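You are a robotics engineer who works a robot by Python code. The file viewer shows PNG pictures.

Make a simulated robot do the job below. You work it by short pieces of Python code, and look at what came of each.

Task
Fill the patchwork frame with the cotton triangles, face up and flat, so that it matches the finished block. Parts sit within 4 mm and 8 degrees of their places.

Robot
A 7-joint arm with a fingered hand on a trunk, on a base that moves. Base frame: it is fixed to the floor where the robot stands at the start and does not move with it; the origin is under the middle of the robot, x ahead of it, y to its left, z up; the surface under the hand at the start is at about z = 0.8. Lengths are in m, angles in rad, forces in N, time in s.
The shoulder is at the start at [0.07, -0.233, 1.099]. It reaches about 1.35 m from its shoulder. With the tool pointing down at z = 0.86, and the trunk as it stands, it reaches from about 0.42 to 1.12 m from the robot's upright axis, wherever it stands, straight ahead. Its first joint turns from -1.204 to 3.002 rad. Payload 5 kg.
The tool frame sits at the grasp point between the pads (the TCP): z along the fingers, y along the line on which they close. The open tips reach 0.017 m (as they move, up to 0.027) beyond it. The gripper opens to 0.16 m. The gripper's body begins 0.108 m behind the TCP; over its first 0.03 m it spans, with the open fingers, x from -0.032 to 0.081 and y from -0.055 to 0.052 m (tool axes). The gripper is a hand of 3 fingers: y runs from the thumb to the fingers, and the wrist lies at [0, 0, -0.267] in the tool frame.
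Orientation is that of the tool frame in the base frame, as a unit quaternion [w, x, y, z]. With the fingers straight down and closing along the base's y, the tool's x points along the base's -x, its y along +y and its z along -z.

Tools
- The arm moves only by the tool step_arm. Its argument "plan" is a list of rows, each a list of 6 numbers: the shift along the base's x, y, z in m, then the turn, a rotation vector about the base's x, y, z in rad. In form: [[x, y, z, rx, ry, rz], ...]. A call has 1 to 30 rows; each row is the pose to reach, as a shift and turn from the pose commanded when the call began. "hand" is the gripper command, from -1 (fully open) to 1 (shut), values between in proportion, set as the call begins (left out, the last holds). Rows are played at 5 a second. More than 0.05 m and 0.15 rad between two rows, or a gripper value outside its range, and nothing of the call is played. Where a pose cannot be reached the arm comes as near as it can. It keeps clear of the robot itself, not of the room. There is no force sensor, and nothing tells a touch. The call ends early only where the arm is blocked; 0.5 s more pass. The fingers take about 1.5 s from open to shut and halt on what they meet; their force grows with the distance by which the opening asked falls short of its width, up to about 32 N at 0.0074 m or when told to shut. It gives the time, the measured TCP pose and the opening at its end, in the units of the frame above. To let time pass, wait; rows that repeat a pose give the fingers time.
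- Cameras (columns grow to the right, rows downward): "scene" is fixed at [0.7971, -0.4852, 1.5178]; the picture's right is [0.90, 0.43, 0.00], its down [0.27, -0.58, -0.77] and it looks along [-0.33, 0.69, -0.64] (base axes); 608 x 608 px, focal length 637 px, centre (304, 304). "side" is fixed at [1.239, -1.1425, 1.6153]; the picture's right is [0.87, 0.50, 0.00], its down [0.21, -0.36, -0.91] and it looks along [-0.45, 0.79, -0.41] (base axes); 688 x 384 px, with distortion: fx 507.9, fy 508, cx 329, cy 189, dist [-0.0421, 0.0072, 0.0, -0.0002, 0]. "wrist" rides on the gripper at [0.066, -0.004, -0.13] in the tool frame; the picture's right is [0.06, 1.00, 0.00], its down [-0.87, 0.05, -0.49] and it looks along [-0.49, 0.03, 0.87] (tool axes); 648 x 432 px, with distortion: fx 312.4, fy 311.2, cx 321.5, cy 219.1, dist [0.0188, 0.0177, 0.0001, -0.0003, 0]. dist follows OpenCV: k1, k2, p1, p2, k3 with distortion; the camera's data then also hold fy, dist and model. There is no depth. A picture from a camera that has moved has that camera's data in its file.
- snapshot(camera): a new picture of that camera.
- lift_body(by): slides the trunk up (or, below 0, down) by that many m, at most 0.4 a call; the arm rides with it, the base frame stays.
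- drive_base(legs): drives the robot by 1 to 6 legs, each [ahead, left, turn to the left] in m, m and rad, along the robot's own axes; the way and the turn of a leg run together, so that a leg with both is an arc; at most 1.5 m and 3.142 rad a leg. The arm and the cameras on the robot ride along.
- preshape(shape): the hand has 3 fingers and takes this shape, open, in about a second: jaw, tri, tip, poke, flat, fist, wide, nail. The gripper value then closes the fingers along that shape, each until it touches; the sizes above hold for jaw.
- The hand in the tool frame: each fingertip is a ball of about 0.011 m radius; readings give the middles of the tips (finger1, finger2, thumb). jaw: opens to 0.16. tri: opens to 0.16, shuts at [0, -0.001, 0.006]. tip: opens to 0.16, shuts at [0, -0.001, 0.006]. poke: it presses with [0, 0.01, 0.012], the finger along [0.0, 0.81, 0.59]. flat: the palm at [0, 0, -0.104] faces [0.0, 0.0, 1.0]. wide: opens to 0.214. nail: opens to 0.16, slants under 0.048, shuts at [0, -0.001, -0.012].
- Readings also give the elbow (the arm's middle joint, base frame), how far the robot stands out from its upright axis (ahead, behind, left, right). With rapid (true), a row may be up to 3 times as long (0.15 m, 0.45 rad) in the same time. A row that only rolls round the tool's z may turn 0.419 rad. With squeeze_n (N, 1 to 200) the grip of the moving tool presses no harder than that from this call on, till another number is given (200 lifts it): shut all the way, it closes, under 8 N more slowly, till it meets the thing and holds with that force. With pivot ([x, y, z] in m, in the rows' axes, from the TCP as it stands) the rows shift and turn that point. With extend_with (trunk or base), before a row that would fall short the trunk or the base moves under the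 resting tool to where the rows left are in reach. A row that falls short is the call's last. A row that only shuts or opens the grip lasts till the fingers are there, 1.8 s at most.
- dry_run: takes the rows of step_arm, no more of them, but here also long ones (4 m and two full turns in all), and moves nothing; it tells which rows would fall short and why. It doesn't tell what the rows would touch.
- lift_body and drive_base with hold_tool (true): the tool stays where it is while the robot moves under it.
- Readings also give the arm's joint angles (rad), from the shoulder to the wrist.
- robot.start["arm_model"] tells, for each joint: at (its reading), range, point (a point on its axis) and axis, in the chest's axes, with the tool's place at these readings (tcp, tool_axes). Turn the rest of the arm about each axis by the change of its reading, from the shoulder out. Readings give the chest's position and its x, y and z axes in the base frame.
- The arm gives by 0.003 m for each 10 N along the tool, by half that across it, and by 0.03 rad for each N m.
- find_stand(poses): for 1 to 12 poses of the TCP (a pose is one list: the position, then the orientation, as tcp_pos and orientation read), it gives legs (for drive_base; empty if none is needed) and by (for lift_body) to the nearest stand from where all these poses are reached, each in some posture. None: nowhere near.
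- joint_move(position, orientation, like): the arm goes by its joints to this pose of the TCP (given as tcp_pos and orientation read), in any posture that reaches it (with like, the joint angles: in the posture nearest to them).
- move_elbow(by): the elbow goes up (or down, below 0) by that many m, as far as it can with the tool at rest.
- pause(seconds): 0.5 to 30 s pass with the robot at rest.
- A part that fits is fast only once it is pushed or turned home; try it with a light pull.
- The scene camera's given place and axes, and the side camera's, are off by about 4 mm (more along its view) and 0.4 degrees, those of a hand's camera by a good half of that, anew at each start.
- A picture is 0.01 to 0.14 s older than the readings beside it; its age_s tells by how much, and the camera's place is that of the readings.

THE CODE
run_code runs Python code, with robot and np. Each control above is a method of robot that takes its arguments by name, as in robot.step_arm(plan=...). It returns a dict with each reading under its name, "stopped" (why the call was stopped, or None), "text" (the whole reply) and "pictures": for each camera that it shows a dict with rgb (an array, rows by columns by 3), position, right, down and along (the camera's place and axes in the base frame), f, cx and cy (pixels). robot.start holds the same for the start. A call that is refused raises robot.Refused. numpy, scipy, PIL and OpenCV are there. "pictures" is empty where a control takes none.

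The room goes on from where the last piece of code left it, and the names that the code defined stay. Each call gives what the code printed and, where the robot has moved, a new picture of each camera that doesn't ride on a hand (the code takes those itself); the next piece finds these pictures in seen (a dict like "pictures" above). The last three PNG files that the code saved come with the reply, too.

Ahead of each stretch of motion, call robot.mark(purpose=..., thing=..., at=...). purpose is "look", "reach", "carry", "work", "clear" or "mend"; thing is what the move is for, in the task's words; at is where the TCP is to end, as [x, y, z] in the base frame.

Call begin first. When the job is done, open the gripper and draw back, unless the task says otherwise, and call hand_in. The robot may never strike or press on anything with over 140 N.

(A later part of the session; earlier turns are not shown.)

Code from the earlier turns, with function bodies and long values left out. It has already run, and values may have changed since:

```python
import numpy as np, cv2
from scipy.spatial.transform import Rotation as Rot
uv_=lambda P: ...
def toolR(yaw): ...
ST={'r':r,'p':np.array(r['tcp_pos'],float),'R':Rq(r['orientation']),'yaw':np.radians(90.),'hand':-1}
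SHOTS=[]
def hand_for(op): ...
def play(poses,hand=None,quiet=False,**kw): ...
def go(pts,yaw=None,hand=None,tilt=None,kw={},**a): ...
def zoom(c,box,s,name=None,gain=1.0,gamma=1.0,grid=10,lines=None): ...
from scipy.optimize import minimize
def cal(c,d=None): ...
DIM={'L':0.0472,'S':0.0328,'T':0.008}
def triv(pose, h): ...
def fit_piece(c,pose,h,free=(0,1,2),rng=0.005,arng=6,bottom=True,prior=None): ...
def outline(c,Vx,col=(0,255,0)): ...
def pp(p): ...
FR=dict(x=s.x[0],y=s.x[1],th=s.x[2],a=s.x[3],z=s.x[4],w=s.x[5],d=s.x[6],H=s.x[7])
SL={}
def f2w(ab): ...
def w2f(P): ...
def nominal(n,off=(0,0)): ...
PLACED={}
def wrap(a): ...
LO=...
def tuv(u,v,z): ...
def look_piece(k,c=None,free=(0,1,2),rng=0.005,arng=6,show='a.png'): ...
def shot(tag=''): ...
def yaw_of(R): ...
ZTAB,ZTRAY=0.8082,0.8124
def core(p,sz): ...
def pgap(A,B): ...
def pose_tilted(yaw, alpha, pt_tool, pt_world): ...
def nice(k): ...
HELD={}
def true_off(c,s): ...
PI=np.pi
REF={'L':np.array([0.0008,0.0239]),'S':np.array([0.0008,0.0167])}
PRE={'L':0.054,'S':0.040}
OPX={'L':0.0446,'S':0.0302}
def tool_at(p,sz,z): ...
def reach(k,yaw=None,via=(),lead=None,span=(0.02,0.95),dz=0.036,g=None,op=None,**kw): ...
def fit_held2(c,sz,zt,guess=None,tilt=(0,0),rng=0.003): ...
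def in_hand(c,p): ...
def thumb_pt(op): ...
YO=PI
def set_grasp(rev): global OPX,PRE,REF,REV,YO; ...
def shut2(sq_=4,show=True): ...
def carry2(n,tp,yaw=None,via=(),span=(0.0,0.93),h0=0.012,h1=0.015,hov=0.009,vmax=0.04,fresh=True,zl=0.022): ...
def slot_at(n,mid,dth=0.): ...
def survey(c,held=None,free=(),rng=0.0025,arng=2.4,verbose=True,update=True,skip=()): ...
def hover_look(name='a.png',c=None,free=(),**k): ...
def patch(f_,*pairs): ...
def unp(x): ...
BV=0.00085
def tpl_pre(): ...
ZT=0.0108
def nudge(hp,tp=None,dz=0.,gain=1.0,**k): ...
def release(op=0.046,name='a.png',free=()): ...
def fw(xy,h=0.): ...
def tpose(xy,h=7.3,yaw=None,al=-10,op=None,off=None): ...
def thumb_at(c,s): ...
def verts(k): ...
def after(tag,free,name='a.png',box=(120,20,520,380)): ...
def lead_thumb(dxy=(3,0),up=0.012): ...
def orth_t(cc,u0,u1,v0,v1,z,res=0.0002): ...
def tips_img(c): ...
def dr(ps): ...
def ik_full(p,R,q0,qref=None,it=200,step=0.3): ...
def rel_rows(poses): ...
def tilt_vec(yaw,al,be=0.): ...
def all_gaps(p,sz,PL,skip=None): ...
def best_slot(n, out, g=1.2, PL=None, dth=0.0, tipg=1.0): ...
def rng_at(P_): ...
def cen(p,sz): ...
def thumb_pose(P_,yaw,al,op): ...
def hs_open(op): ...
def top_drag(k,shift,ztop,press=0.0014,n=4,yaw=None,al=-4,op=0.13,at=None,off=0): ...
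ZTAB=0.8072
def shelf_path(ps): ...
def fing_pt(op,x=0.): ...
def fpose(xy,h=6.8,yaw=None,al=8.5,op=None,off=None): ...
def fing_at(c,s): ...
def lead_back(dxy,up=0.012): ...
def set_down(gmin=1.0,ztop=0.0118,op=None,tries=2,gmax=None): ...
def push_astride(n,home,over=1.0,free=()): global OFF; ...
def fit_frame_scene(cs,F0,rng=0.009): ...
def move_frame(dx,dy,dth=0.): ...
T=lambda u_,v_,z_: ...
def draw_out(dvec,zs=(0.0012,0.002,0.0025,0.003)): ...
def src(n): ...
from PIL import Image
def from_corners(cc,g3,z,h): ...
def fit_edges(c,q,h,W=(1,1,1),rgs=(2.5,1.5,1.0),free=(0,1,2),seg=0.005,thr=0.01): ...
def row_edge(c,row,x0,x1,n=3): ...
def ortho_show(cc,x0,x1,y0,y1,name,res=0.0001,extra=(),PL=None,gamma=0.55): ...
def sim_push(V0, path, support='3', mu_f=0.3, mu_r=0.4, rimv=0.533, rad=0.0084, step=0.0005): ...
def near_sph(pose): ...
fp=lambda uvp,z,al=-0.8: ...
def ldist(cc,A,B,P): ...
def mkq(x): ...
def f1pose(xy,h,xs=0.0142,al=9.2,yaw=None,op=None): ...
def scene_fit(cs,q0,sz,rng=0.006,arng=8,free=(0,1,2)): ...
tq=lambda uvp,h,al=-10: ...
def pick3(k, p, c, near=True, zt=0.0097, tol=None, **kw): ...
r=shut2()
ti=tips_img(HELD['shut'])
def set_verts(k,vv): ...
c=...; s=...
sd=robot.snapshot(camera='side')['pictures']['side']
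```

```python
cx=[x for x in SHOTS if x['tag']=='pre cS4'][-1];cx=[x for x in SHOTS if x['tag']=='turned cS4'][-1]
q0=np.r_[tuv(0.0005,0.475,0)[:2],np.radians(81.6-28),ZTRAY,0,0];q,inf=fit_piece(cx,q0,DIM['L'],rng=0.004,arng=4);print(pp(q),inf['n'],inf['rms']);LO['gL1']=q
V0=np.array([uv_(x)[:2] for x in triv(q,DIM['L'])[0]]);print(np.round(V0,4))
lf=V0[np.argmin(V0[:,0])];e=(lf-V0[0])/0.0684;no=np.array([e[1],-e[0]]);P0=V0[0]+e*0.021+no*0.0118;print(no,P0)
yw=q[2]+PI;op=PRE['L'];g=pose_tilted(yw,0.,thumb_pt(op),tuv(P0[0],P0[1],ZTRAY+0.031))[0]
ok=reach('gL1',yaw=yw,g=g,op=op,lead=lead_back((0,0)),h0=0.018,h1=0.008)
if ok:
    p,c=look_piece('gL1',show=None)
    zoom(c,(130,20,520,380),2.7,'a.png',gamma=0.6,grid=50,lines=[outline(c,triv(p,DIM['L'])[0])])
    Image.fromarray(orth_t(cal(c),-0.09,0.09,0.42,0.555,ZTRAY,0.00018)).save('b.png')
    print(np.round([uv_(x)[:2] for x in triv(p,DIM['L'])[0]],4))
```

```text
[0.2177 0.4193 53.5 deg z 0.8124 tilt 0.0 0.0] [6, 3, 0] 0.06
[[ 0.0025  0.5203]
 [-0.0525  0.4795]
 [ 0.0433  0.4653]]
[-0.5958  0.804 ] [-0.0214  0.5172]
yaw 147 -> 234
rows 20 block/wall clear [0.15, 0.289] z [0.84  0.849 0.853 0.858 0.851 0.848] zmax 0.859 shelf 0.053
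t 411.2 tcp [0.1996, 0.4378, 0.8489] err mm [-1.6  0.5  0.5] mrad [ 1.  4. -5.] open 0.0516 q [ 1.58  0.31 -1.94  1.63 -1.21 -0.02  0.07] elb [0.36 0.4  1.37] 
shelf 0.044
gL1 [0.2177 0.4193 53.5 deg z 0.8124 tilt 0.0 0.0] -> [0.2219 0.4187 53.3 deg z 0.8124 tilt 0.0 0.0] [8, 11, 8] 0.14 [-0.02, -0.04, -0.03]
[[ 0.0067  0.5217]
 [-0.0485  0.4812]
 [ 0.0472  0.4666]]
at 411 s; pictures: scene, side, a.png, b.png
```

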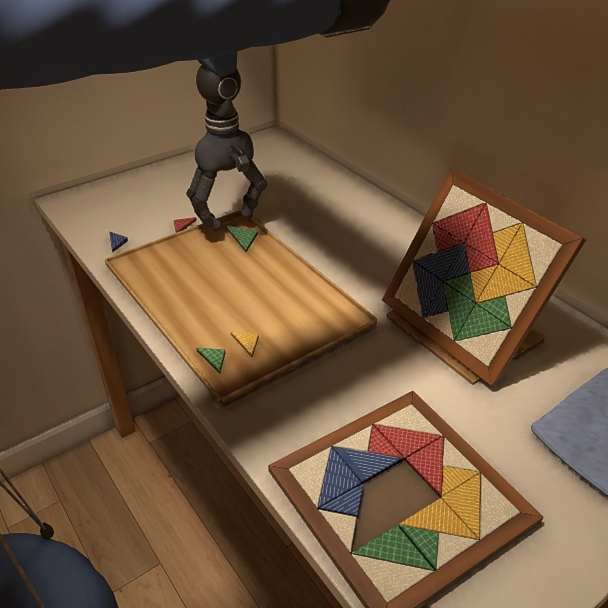

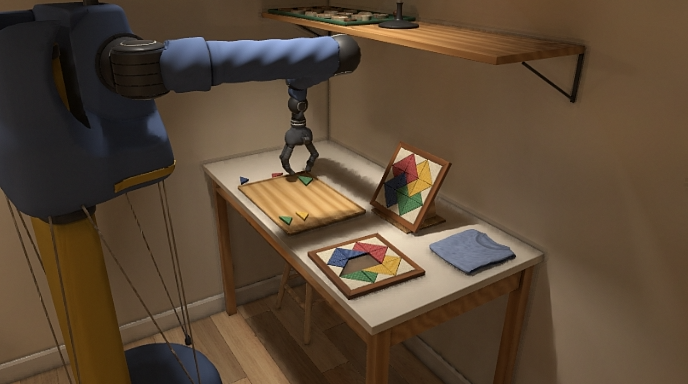

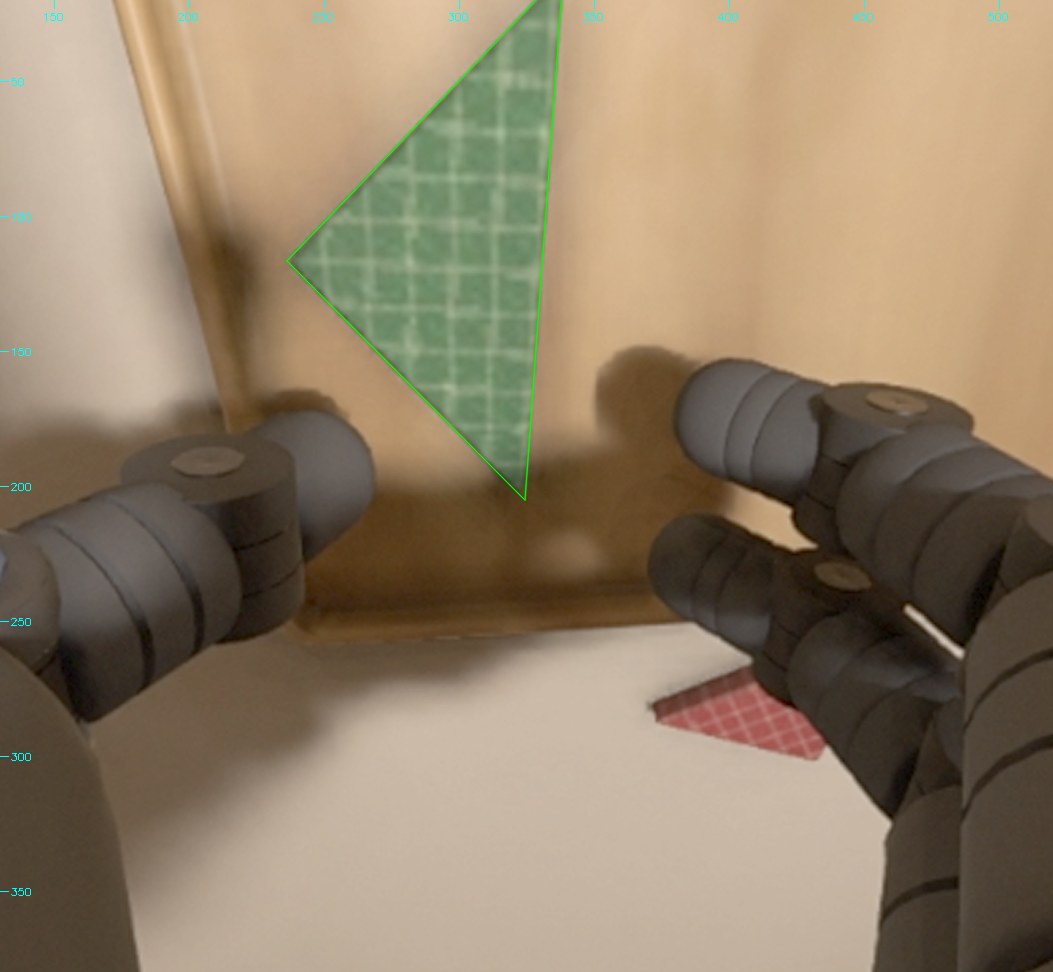

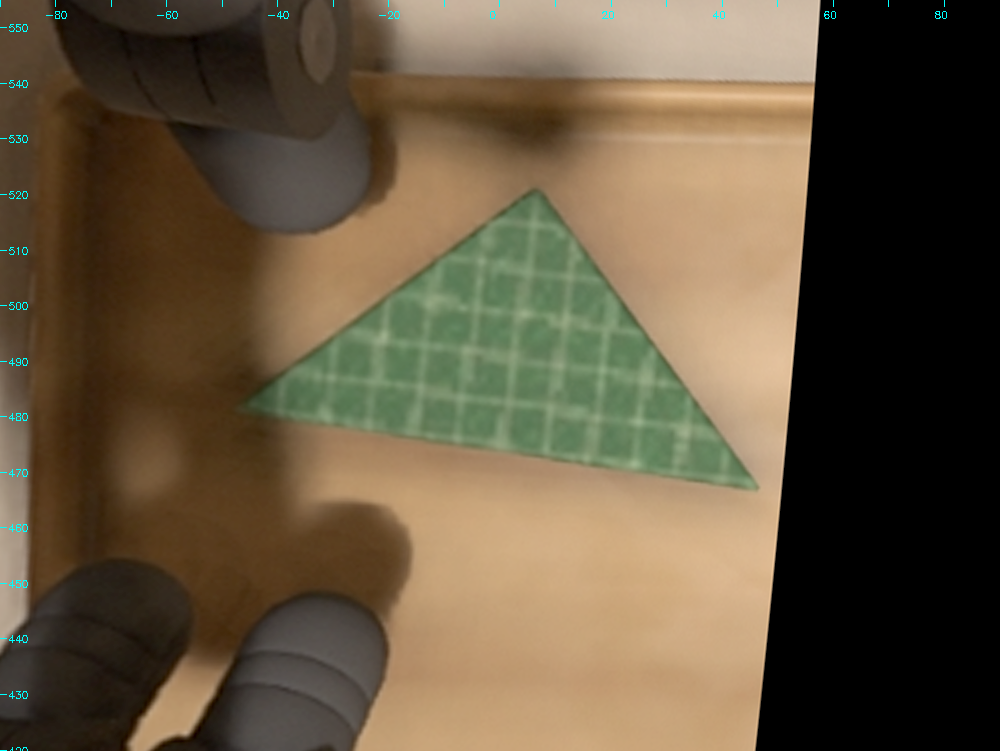

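```python
LO['gL1']=p.copy();V0=np.array([uv_(x)[:2] for x in triv(p,DIM['L'])[0]]);lf=V0[np.argmin(V0[:,0])];e=(lf-V0[0])/0.0684;no=np.array([e[1],-e[0]]);P0=V0[0]+e*0.022+no*0.012
off=0.7*(c['tcp']-c['cmd']);off[2]*=0.4;op=c['opening'];yw=ST['yaw']
tq=lambda uvp,h,al=-0.8:pose_tilted(yw,np.radians(al),thumb_pt(op),tuv(uvp[0],uvp[1],ZTRAY+BV+h*1e-3)-off)
ps=[tq(P0,18),tq(P0,10),tq(P0-no*0.001,7.4),tq(P0-no*0.007,7.4),tq(P0-no*0.013,7.4),tq(P0-no*0.017,7.4)]
pn=p.copy();pn[:2]+=(tuv(*(-no*0.014),0))[:2];g=tool_at(pn,'L',ZTRAY+0.0175)-off;R=ps[0][1]
ps2=[tq(P0-no*0.0145,12),(g-R[:,0]*0.008+[0,0,0.003],R,yw),(g,R,yw)]
robot.mark(purpose='work',thing=nice('gL1')+': nudge it away from the tray rim to make room for the thumb',at=[float(x) for x in ps[-1][0]])
play(ps,quiet=True)
robot.mark(purpose='reach',thing=nice('gL1'),at=[float(g[0]),float(g[1]),ZTRAY+0.0115])
play(ps2)
LO['gL1']=pn;p,c=look_piece('gL1',rng=0.006,arng=10);print(np.round([uv_(x)[:2] for x in triv(p,DIM['L'])[0]],4),np.round(in_hand(c,p)*1e3,1))
```

```text
t 413.8 tcp [0.2385, 0.4245, 0.8296] err mm [-0.9  1.4  0.1] mrad [4. 2. 2.] open 0.0516 q [ 1.56  0.37 -1.95  1.64 -1.19 -0.03  0.01] elb [0.4  0.4  1.35] 
gL1 [0.2240 0.4049 53.3 deg z 0.8124 tilt 0.0 0.0] -> [0.2253 0.4042 55.1 deg z 0.8124 tilt 0.0 0.0] [8, 11, 8] 0.22 [-0.17, -0.13, -0.11]
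[[ 0.015   0.5107]
 [-0.0389  0.4684]
 [ 0.0572  0.4568]] [ 3.2 23.  19.1 25.5]
at 414 s; pictures: scene, side, a.png
```

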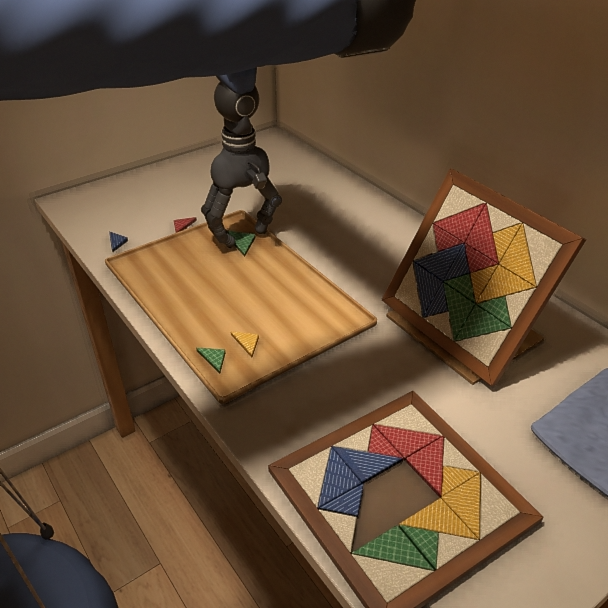

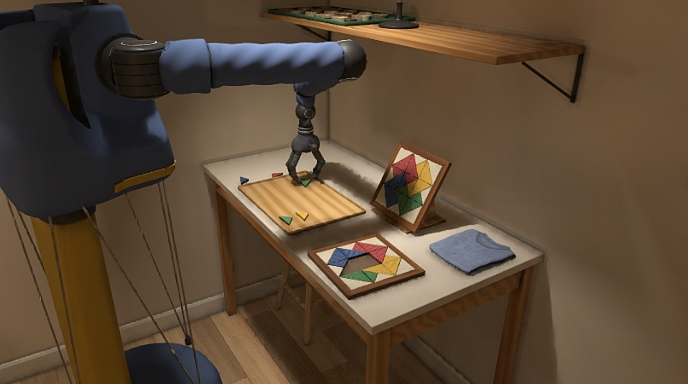

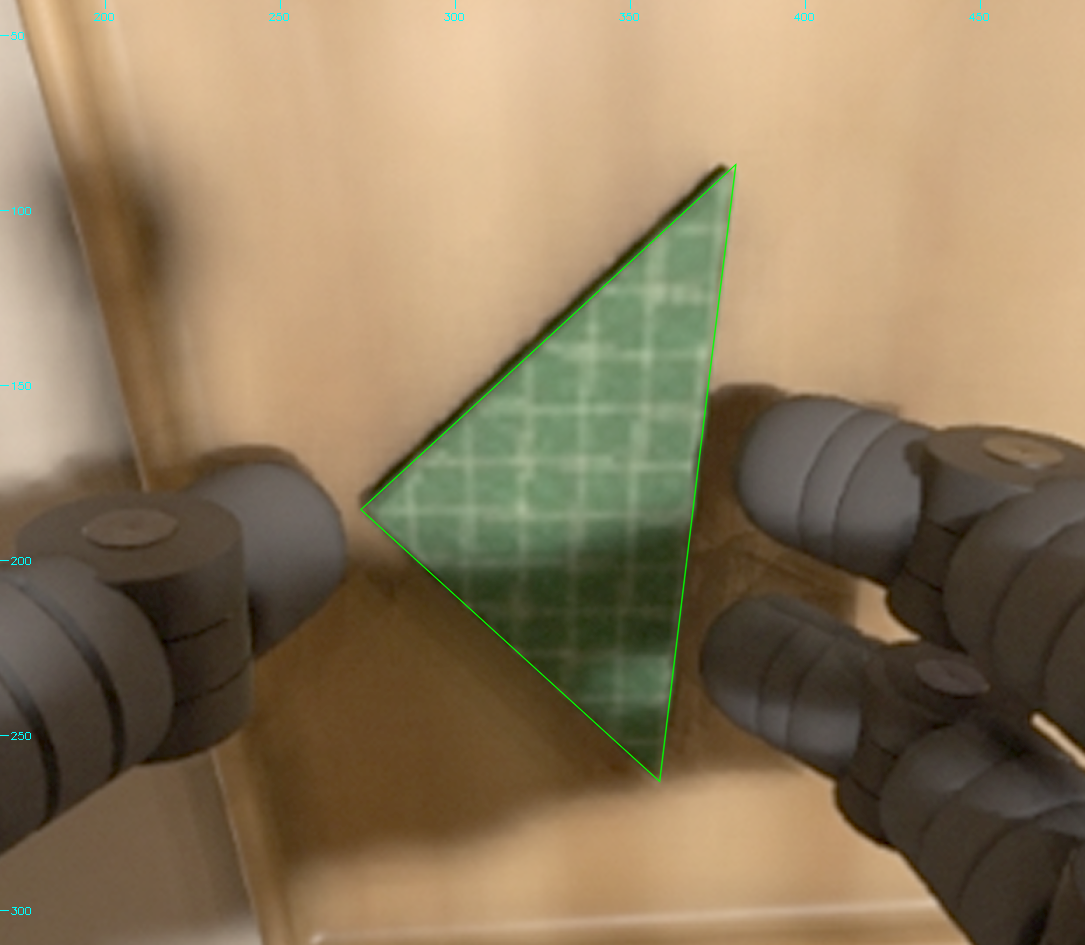

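```python
print(c['tcp'],c['tcp_r'],c['cmd'])
r=pick3('gL1',p,c,near=False,zt=0.0097)
```

```text
[0.2365 0.4248 0.8312] [0.2385 0.4245 0.8296] [0.2394 0.4231 0.8295]
near: to go [ 1.7 -0.7 -8.5] z bias 0.6 off [-2.9  1.7  1.7]
down: in tool [ 0.8 23.7 11. ] give 1.75 op 0.0483 [[14.6, 34.7, 5.9], [-14.6, 34.7, 6.0], [-0.3, -35.2, 4.4]] cmd z over top 8.6
by edges [ 1.5 23.4 11.6 11.6] {'n': [10, 9, 10], 'mean': [0.0, -0.0, -0.01]}
shut 0.0418 (want 0.0431) [[15.2, 31.5, 7.3], [-14.8, 32.1, 7.7], [-0.5, -33.9, 5.7]] in tool [ 0.9 23.1 11.6] t 415.5
(array([ 30.9792,  32.2545, -34.7513]), np.float64(43.36813022867767))
at 415 s; pictures: scene, side, a.png
```

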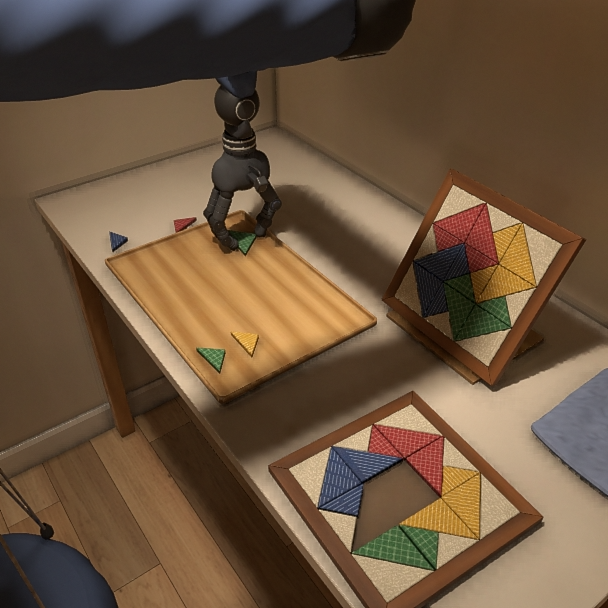

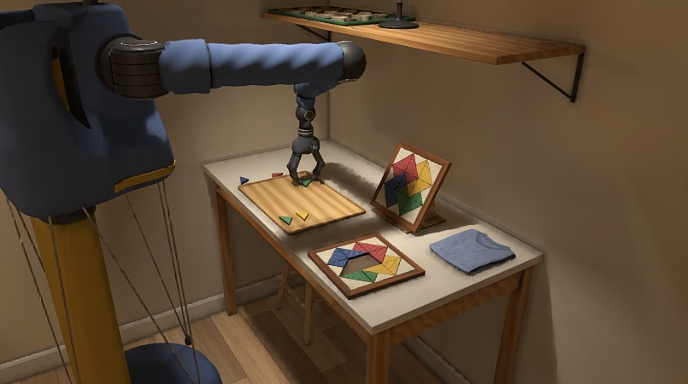

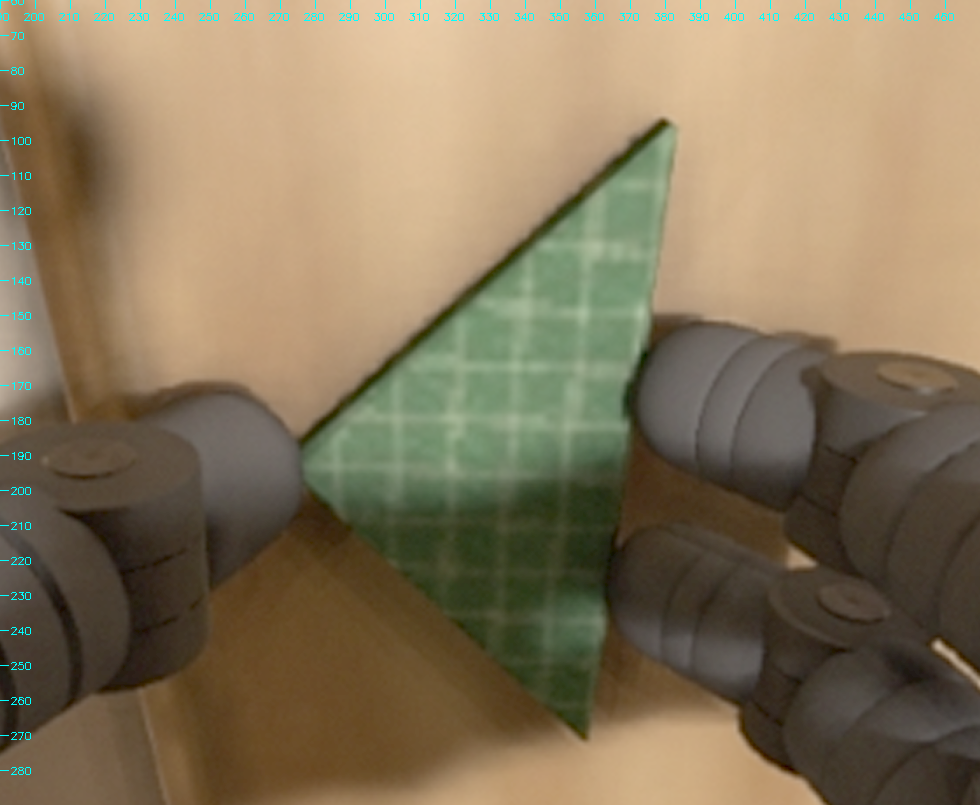

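```python
HELD['zt']=ZT;HELD['op']=0.0418
tp=best_slot('gB',(0,-1),1.35)
ok=carry2('gB',tp,yaw=np.radians(192.4),hov=0.006,h0=0.018,h1=0.02)
if ok: c,s,hp=hover_look()
```

```text
gB target off nominal [-0.26  3.22] {'yR': 2.33, 'gR': 3.48, 'gBR': 1.35, 'cB': 2.97, 'bB': 1.35}
lift opening 0.0417 creep (array([-0.06, -0.05,  0.19]), -0.0)
yaw 235 -> 192
rows 20 block/wall clear [0.129, 0.287] z [0.847 0.85  0.852 0.857 0.848 0.843] zmax 0.857 shelf 0.048
t 421.5 tcp [0.6917, -0.0495, 0.842] err mm [-0.3 -1.  -0.8] mrad [-2. -4. -5.] open 0.0413 q [ 1.59  1.59 -2.    2.08 -1.21 -0.19 -0.07] elb [ 0.87 -0.04  1.36] 
view [ 0.3 -0.1 -1. ] [ 0.  -0.6  0.8] rms 0.64 seen 13 | cT moved(0.3,1.3,3.6°) v0.30 n0.59; cB moved(0.2,0.7,-1.0°) v0.39 n0.35
held ncc 0.75 in tool [ 1.7 22.8] edge-tex [0.2 0.2] gaps {'bL': 4.0, 'yR': 2.48, 'gR': 3.69, 'gBR': 1.63, 'cB': 2.68, 'bB': 1.18} | off target (frame x,y) [-0.07 -0.18] -0.01° top over rim 17.1 cmd z 0.8428
at 422 s; pictures: scene, side, a.png
```

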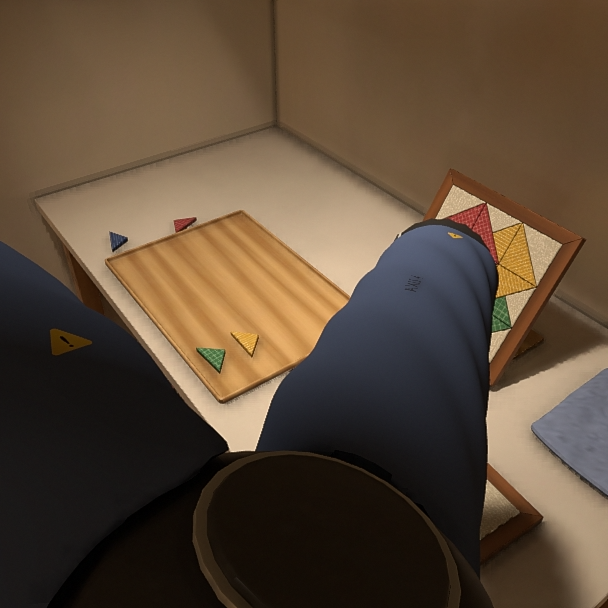

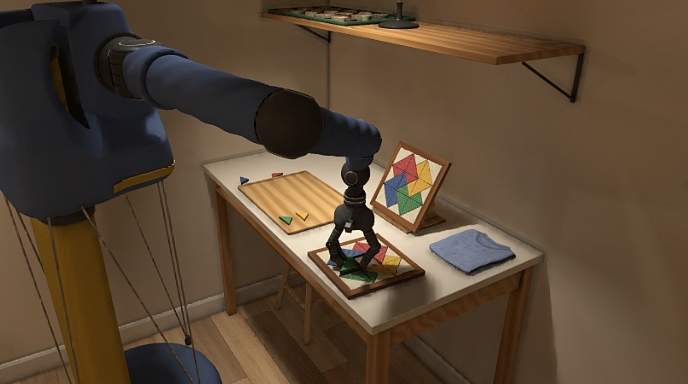

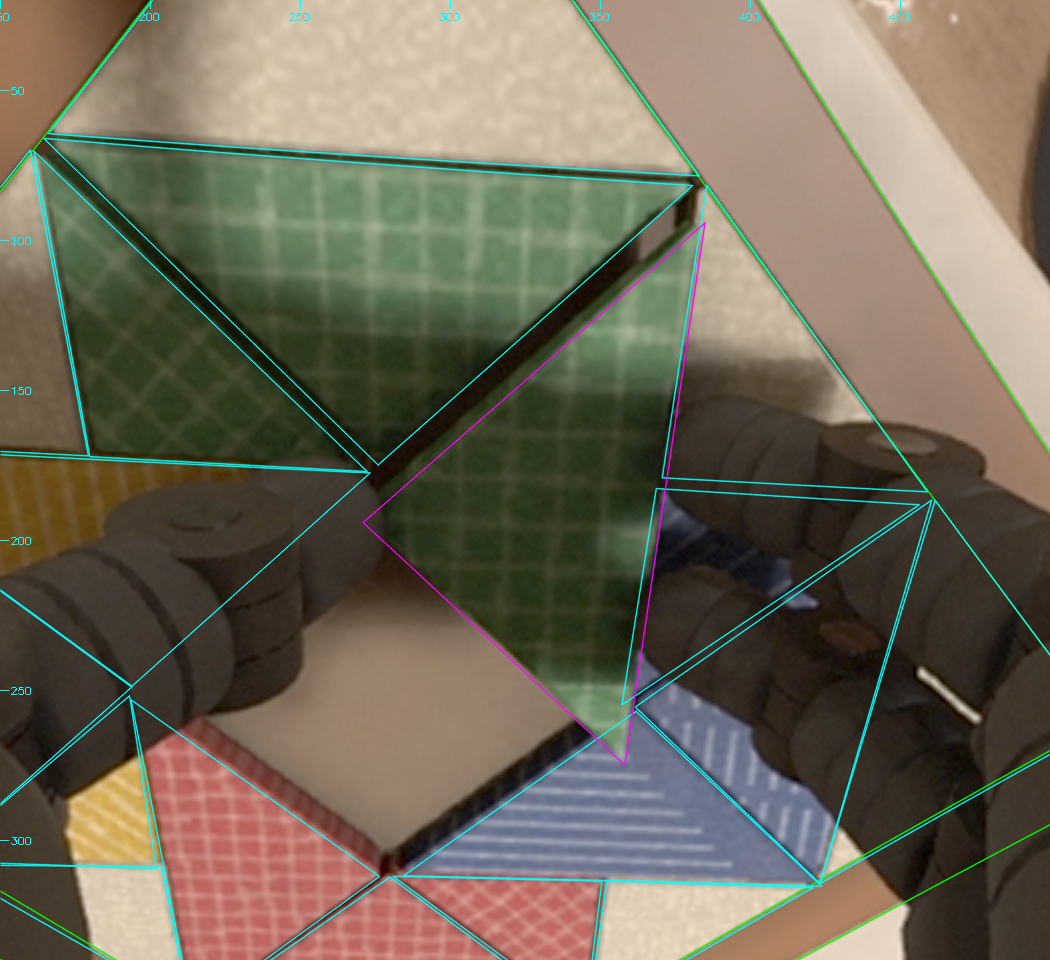

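```python
HELD['tp']=slot_at('gB',w2f(tp[:2])*1e3+[0.1,0.45])
c,s=set_down(gmin=1.0,ztop=0.0120,op=0.052)
```

```text
opening 0.0413 t 422.6
view [ 0.2 -0.2 -0.3] [ 0.1 -0.1  1.7] rms 0.59 seen 13 | cT moved(0.1,0.8,2.1°) v0.29 n0.61; cB moved(0.4,0.5,-0.4°) v0.39 n0.42
held ncc 0.75 in tool [ 1.7 22.9] edge-tex [0.2 0. ] gaps {'bL': 3.69, 'yR': 2.28, 'gR': 3.81, 'gBR': 1.87, 'cB': 3.17, 'bB': 1.75} | off target (frame x,y) [-0.4   0.44] 0.02° top over rim 12.4 cmd z 0.8378
view [ 0.2 -0.3 -0.3] [0.1 0.  1.7] rms 0.57 seen 13 | cT moved(0.2,-0.1,-1.2°) v0.45 n0.49; cB moved(0.3,0.4,0.0°) v0.39 n0.46; *gB moved(-0.3,0.2,-0.1°) v1.00 n0.80
   gB off nominal [-0.9  4.3] -0.0° {'bL': 3.52, 'yR': 2.53, 'gBR': 2.2, 'cB': 3.0, 'bB': 1.71}
opening 0.0505 t 423.5 landed - aimed (tool x,y) [-0.38  0.08] -0.06° ncc 0.80 | 6dof ncc 0.80 corner heights [-0.6 -0.7  0.2]
  same camera: [-0.38  0.49] [[33.7, -31.1], [-34.8, -31.1], [33.6, -99.6]] off [-0.4  0.9 -0.6]
at 424 s; pictures: scene, side, a.png
```

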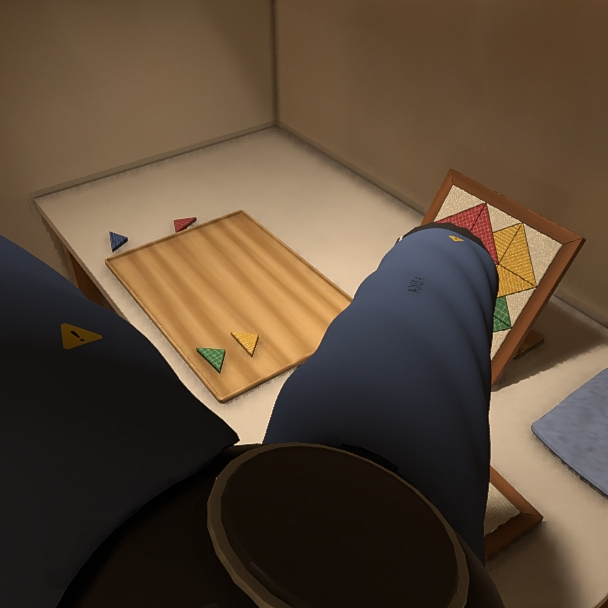

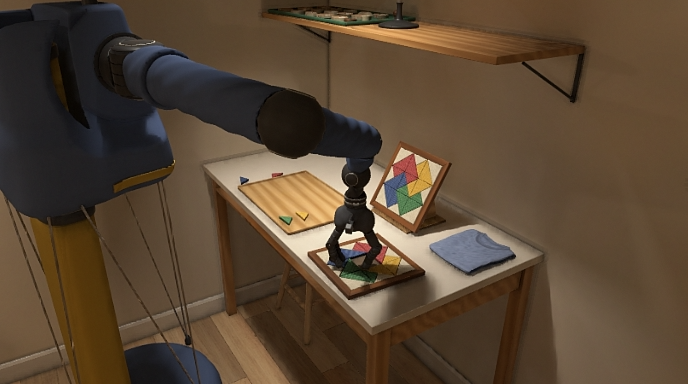

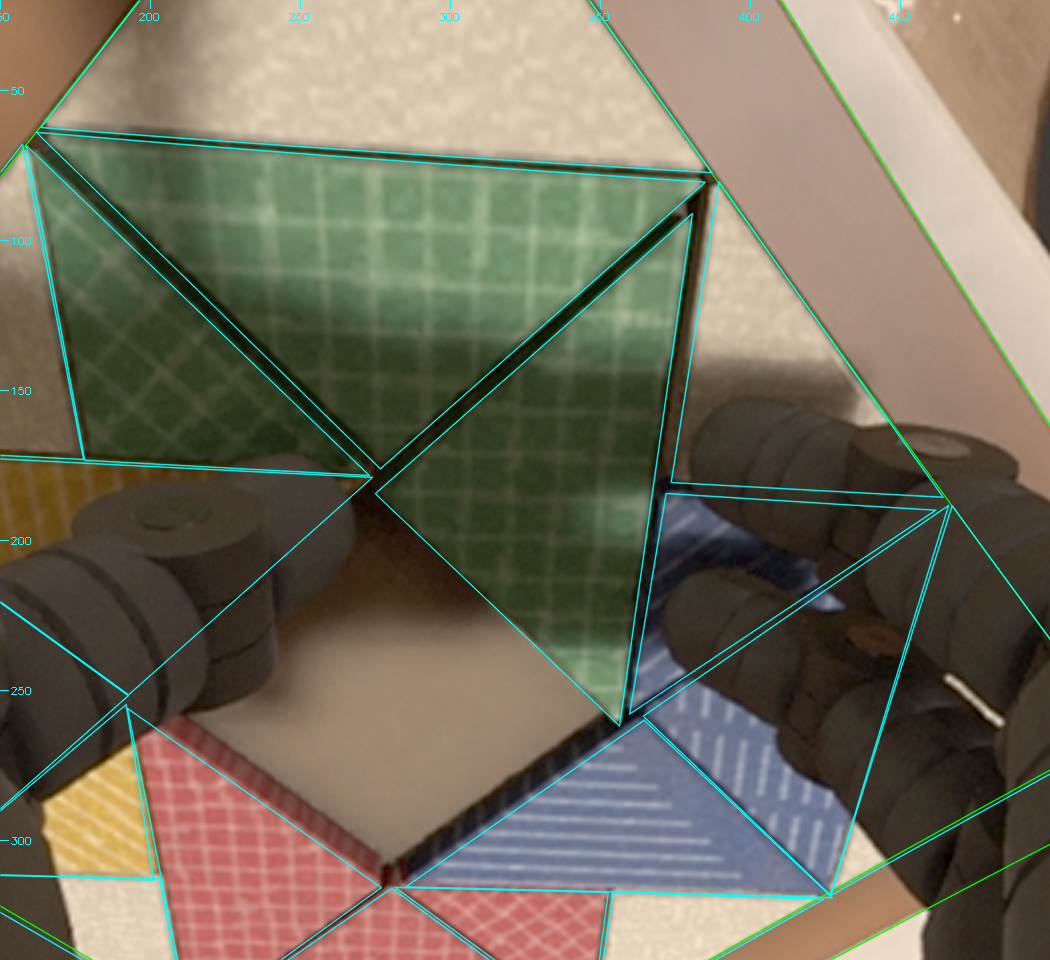

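```python
OFF=true_off(c,s)*0.8;print(thumb_at(c,s))
ps=[tpose((22,-20),17,al=-5),tpose((5,-17.5),12),tpose((3,-19.5),7.3),tpose((3.3,-23.5),7.3),tpose((4.3,-26.5),7.3),tpose((5,-28.5),7.3)]
robot.mark(purpose='work',thing='large green triangle: push it home',at=[float(x) for x in ps[-1][0]])
r=play(ps,quiet=True)
PLACED['gB'][:2]+=(fw((1.3,-5.6))-fw((0,0)))[:2];PLACED['bB'][:2]+=(fw((-0.7,-2.0))-fw((0,0)))[:2]
c,s=after('push gB',('gB','bB'))
for k in ('rT','yR','bL','gB','rLf','yTR','bBL','gBR','rTL','gR'): print(k,verts(k))
```

```text
[ 42.4 -22.6  17.8]
view [ 0.   1.3 -0. ] [0.2 1.5 0.9] rms 0.65 seen 14 | cB moved(-0.7,0.1,0.2°) v1.00 n0.65; *bB moved(0.4,-0.2,1.6°) v0.96 n0.70; *gB moved(0.6,-0.8,0.9°) v0.99 n0.84
   gB off nominal [ 1.  -2.1] 0.9° {'rimB': 0.6, 'bBL': 3.79, 'cBR': 1.21, 'gBR': -0.21, 'cB': -0.03, 'bB': 0.31}
   bB off nominal [-0.1 -0.8] 0.6° {'rimB': 1.33, 'cBL': 3.04, 'bBL': 0.89, 'bL': 3.81, 'cB': 0.21, 'gB': 0.31}
thumb [  5.5 -28.1   6.8] fingers [-46.3 -79.4  18.6] off [ 0.1  1.  -0.9] [[15.1, 36.7, 7.2], [-14.8, 36.7, 7.0], [0.1, -37.4, 5.0]] t 425.1
   gB [[35.2, -37.2], [-33.3, -38.3], [36.2, -105.6]]
   bB [[-0.7, -70.6], [-35.0, -36.9], [-34.3, -104.9]]
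rT [[-34.4, 36.9], [34.1, 38.2], [-35.7, 105.4]]
yR [[36.1, 35.4], [36.1, -33.0], [104.5, 35.4]]
bL [[-37.1, -35.7], [-37.8, 32.8], [-105.5, -36.4]]
gB [[35.2, -37.2], [-33.3, -38.3], [36.2, -105.6]]
rLf [[-70.0, 0.2], [-36.4, 34.6], [-104.4, 33.9]]
yTR [[35.9, 35.6], [104.4, 35.8], [35.8, 104.1]]
bBL [[-35.9, -36.2], [-104.4, -36.7], [-35.5, -104.7]]
gBR [[36.2, -35.2], [35.9, -103.6], [104.7, -35.5]]
rTL [[-36.1, 35.3], [-36.2, 103.7], [-104.6, 35.2]]
gR [[70.7, 1.1], [36.6, -32.8], [104.6, -33.0]]
at 425 s; pictures: scene, side, a.png
```

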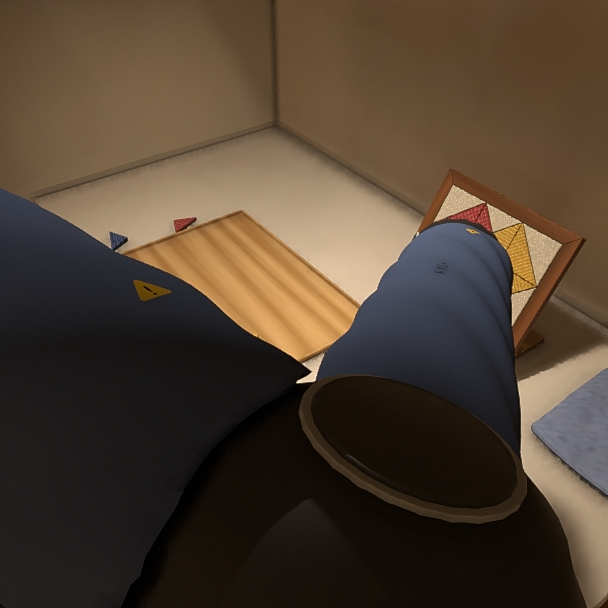

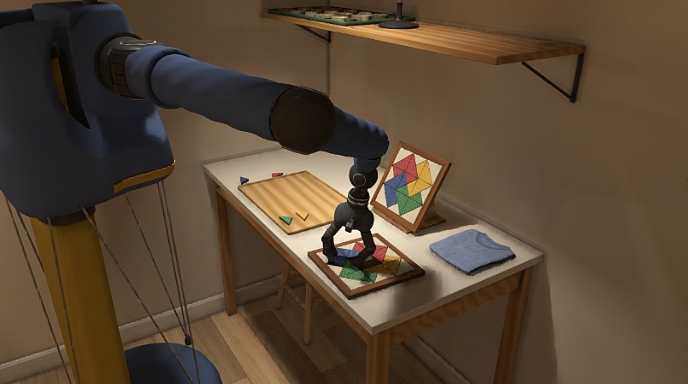

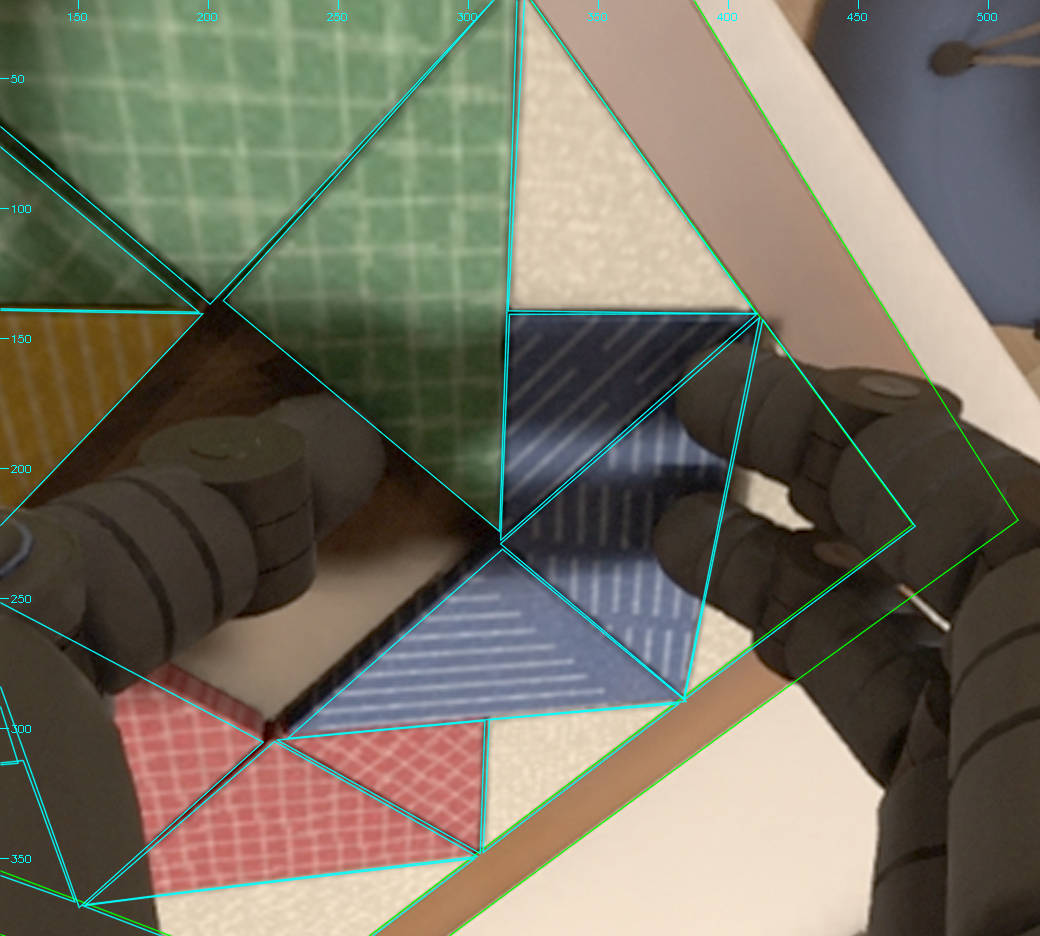

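```python
def centre_plan(todo):
    m0={n:w2f(nominal(n)[:2])*1e3 for n in todo};base={k:v for k,v in PLACED.items() if np.linalg.norm(w2f(v[:2]))<0.105}
    def mk(x): return {n:slot_at(n,m0[n]+x[2*i:2*i+2]) for i,n in enumerate(todo)}
    def con(x):
        P_=mk(x);o=[]
        for i,n in enumerate(todo):
            A=core(P_[n],'S')
            for k,v in list(base.items())+[(k,P_[k]) for k in todo[i+1:]]: o.append(pgap(A,core(v,SL[k]['sz']))*1e3-x[-1])
        return np.array(o)
    s_=minimize(lambda x:-x[-1]+0.01*x[:-1]@x[:-1],np.r_[np.zeros(2*len(todo)),0.5],method='SLSQP',constraints=[dict(type='ineq',fun=con)],options=dict(eps=1e-3,ftol=1e-5))
    P_=mk(s_.x);print('seam %.2f'%s_.x[-1],{n:np.round(s_.x[2*i:2*i+2],1).tolist() for i,n in enumerate(todo)});return P_
CP=centre_plan(['rC','gC','yC','bC'])
cx=[x for x in SHOTS if x['tag']=='pre gL1'][0];LO['rS2'][3]=ZTAB
Image.fromarray(orth_t(cal(cx),-0.16,-0.05,0.37,0.48,ZTAB,0.00013)).save('c.png')
set_grasp(False)
ok=reach('rS2',lead=lead_back((0,3)),h0=0.02,h1=0.014,yaw=LO['rS2'][2],op=0.028,dz=0.038)
if ok:
    p,c=look_piece('rS2',rng=0.007)
    Image.fromarray(orth_t(cal(c),-0.16,-0.05,0.37,0.48,ZTAB,0.00013)).save('b.png')
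    print(np.round([uv_(x)[:2] for x in triv(p,DIM['S'])[0]],4))
```

```text
seam 1.67 {'rC': [-0.5, 0.7], 'gC': [-0.5, -1.0], 'yC': [-0.2, -0.1], 'bC': [-0.9, -0.1]}
yaw 192 -> 175
rows 22 block/wall clear [0.175, 0.194] z [0.836 0.845 0.85  0.858 0.849 0.845] zmax 0.858 shelf 0.059
t 430.4 tcp [0.0919, 0.4199, 0.8446] err mm [-1.1 -0.3 -0.6] mrad [-4. -1. -2.] open 0.0274 q [ 1.54  0.18 -1.89  1.64 -1.25 -0.05  1.23] elb [0.29 0.41 1.35] 
shelf 0.049
rS2 [0.1043 0.4184 175.0 deg z 0.8072 tilt 0.0 0.0] -> [0.1039 0.4213 174.7 deg z 0.8072 tilt 0.0 0.0] [4, 8, 4] 0.22 [-0.19, -0.15, -0.27]
[[-0.1375  0.4077]
 [-0.093   0.3894]
 [-0.1192  0.4522]]
at 430 s; pictures: scene, side, c.png, a.png, b.png
```

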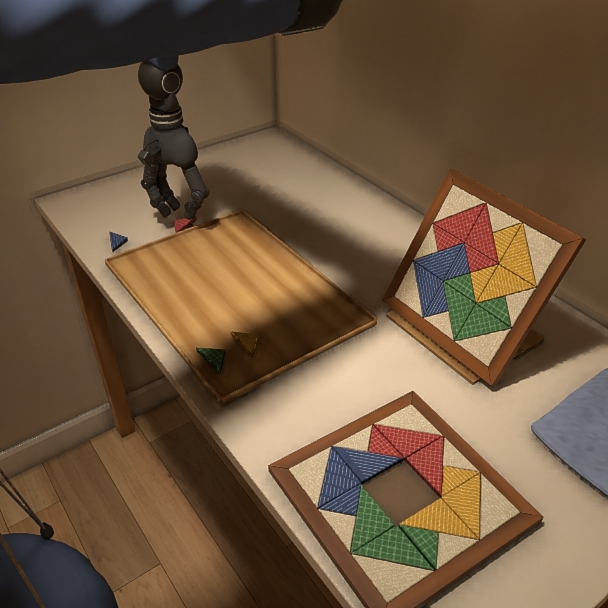

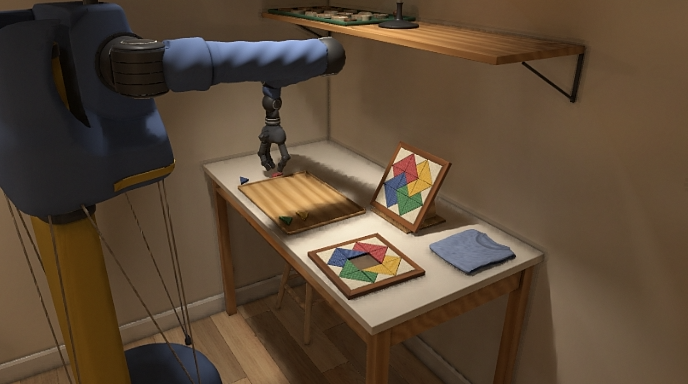

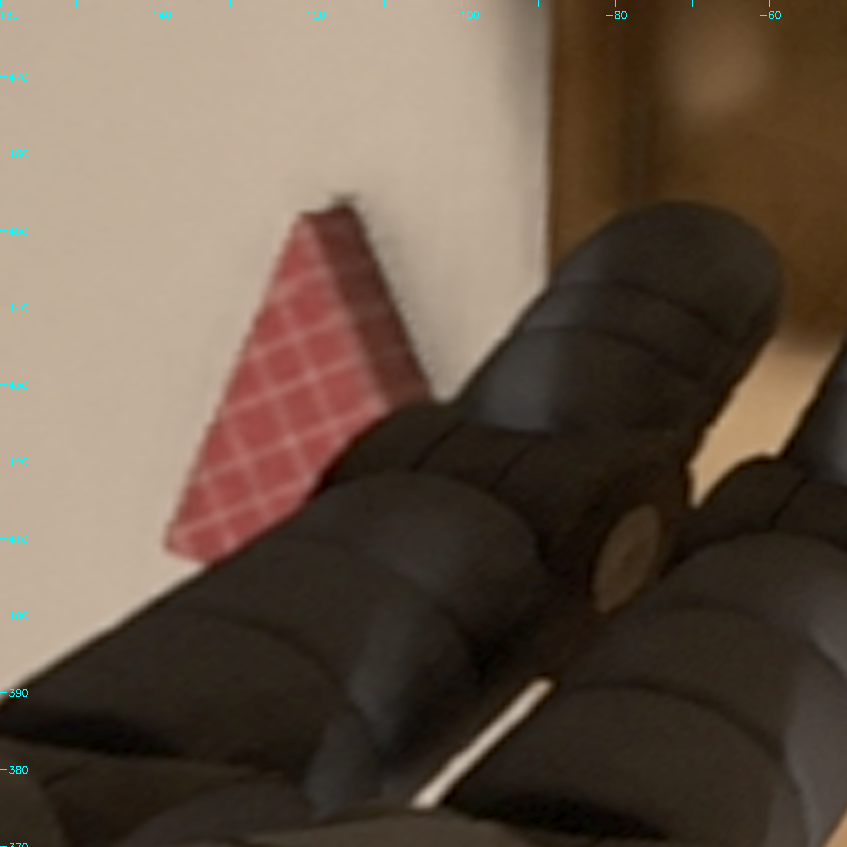

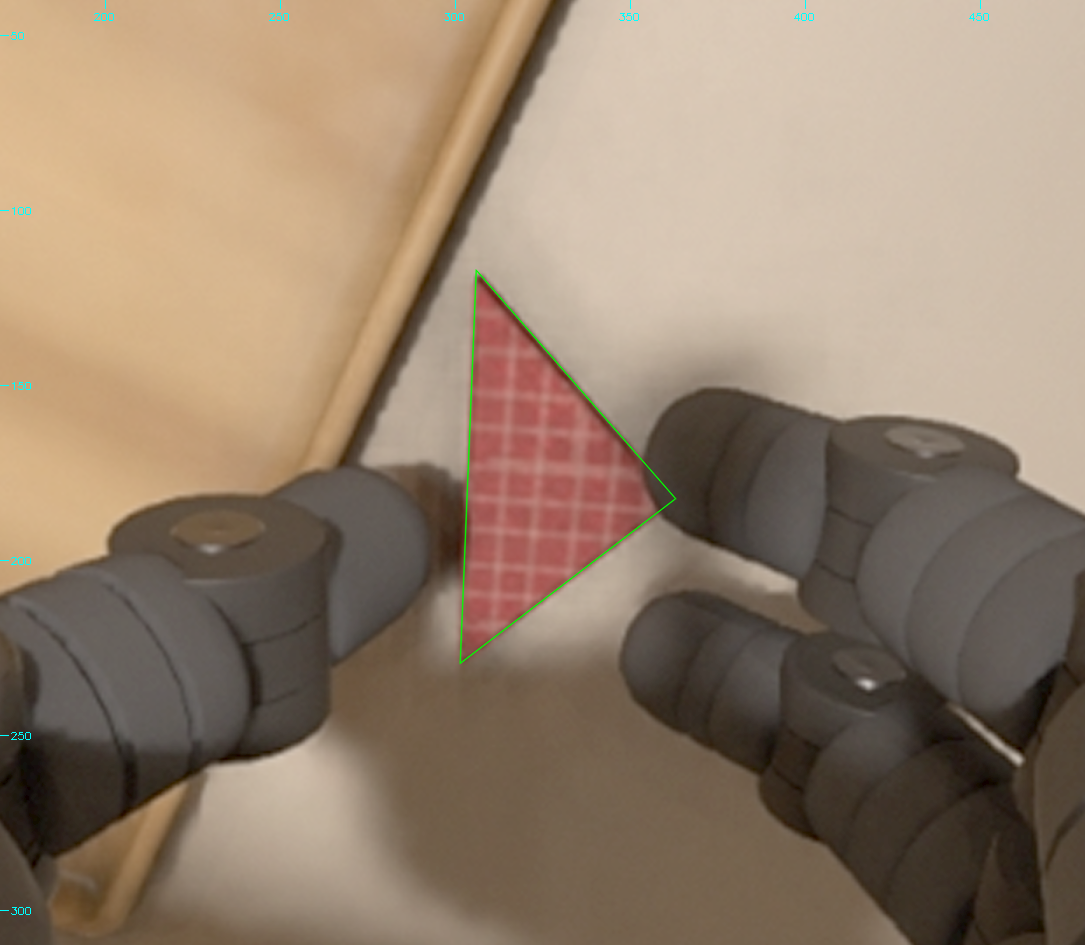

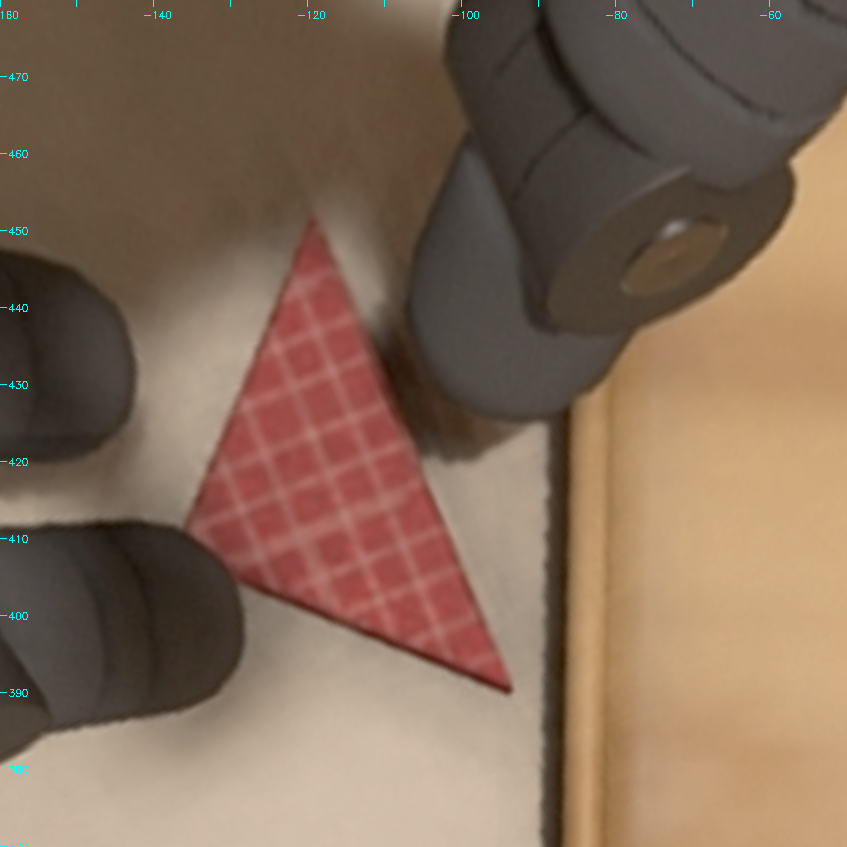

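```python
def pick_nudge(k,p,c,s0,s1,s2,zt=0.0097,hup=0.0026):
    sz=k[1];Rg=toolR(p[2]+YO);Y=Rg[:,1];tv=Rg[:,0]*np.radians(-0.8);fz=lambda cc:0.6*cc['tcp']+0.4*cc['tcp_r']
    T=p[[0,1,3]]-Rg@np.r_[REF[sz],0.0116];yw=ST['yaw']+wrap(p[2]+YO-ST['yaw'])-0.7*wrap(yaw_of(c['Rt'])-yaw_of(c['cmdR']))
    g=T+Y*s0-(c['tcp']-fz(c))-0.5*(fz(c)-c['cmd'])+[0,0,0.0062]
    go([g],yw,tilt=tv,vmax=0.012,hand=hand_for(OPX[sz]+0.0052),kw=dict(quiet=True));c1=shot('near '+k)
    q,inf=fit_piece(c1,p,DIM[sz],rng=0.003,arng=3);h=0.5*(fz(c1)[2]+c1['cmd'][2])-p[3]
    q,inf=fit_held2(c1,sz,h,guess=in_hand(c1,q)[[0,1,3]]);t=in_hand(c1,q);print('near: in tool',np.round(t*1e3,1),inf,c1['tcp'][2],c1['tcp_r'][2],c1['cmd'][2])
    yw=ST['yaw']+0.7*t[3];Rn=Rot.from_rotvec(tv).as_matrix()@toolR(yw);b=ST['p']+Rg[:,0]*(t[0]-REF[sz][0])+Y*(t[1]-REF[sz][1]);b[2]=ST['p'][2]-(h-0.0116);up=np.array([0,0,1.])
    play([(b+Y*s0+up*(hup+0.001),Rn,yw),(b+Y*s0+up*hup,Rn,yw),(b+Y*(0.4*s0+0.6*s1)+up*hup,Rn,yw),(b+Y*s1+up*hup*0.8,Rn,yw),(b+Y*s2+up*0.0005,Rn,yw),(b+Y*s2+up*(zt-0.0116),Rn,yw)],quiet=True)
    cd=shot('down '+k);q,inf=fit_held2(cd,sz,0.0116,rng=0.004);t=in_hand(cd,q);print('down: by edges',np.round(t*1e3,1),inf,cd['opening'],np.round(cd['tips']*1e3,1).tolist(),cd['tcp'][2],cd['tcp_r'][2],cd['cmd'][2])
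    HELD.clear();HELD.update(k=k,sz=sz,zt=ZT,down=cd,pre=c,p=p,tilt=(0,0),Rg=Rg,bz=0.,alpha=-0.8)
    zoom(cd,(190,60,470,290),3.5,'a.png',gamma=0.55,lines=[outline(cd,triv(q,DIM[sz])[0])]);return t
t=pick_nudge('rS2',p,c,0.0026,0.0088,0.0056)
```

```text
near: in tool [  0.  -13.9  18.2 -15.3] {'n': [4, 4, 6], 'mean': [0.11, 0.23, 0.25]} 0.8253465847611023 0.8256 0.8253378667269569
down: by edges [  0.2 -12.3  11.6  31.4] {'n': [4, 6, 5], 'mean': [0.13, 0.13, 0.42]} 0.0226 [[15.0, 22.5, 6.4], [-14.9, 22.8, 5.7], [0.4, -22.9, 4.1]] 0.8186521832869453 0.8184 0.8168449579351478
at 433 s; pictures: scene, side, a.png
```

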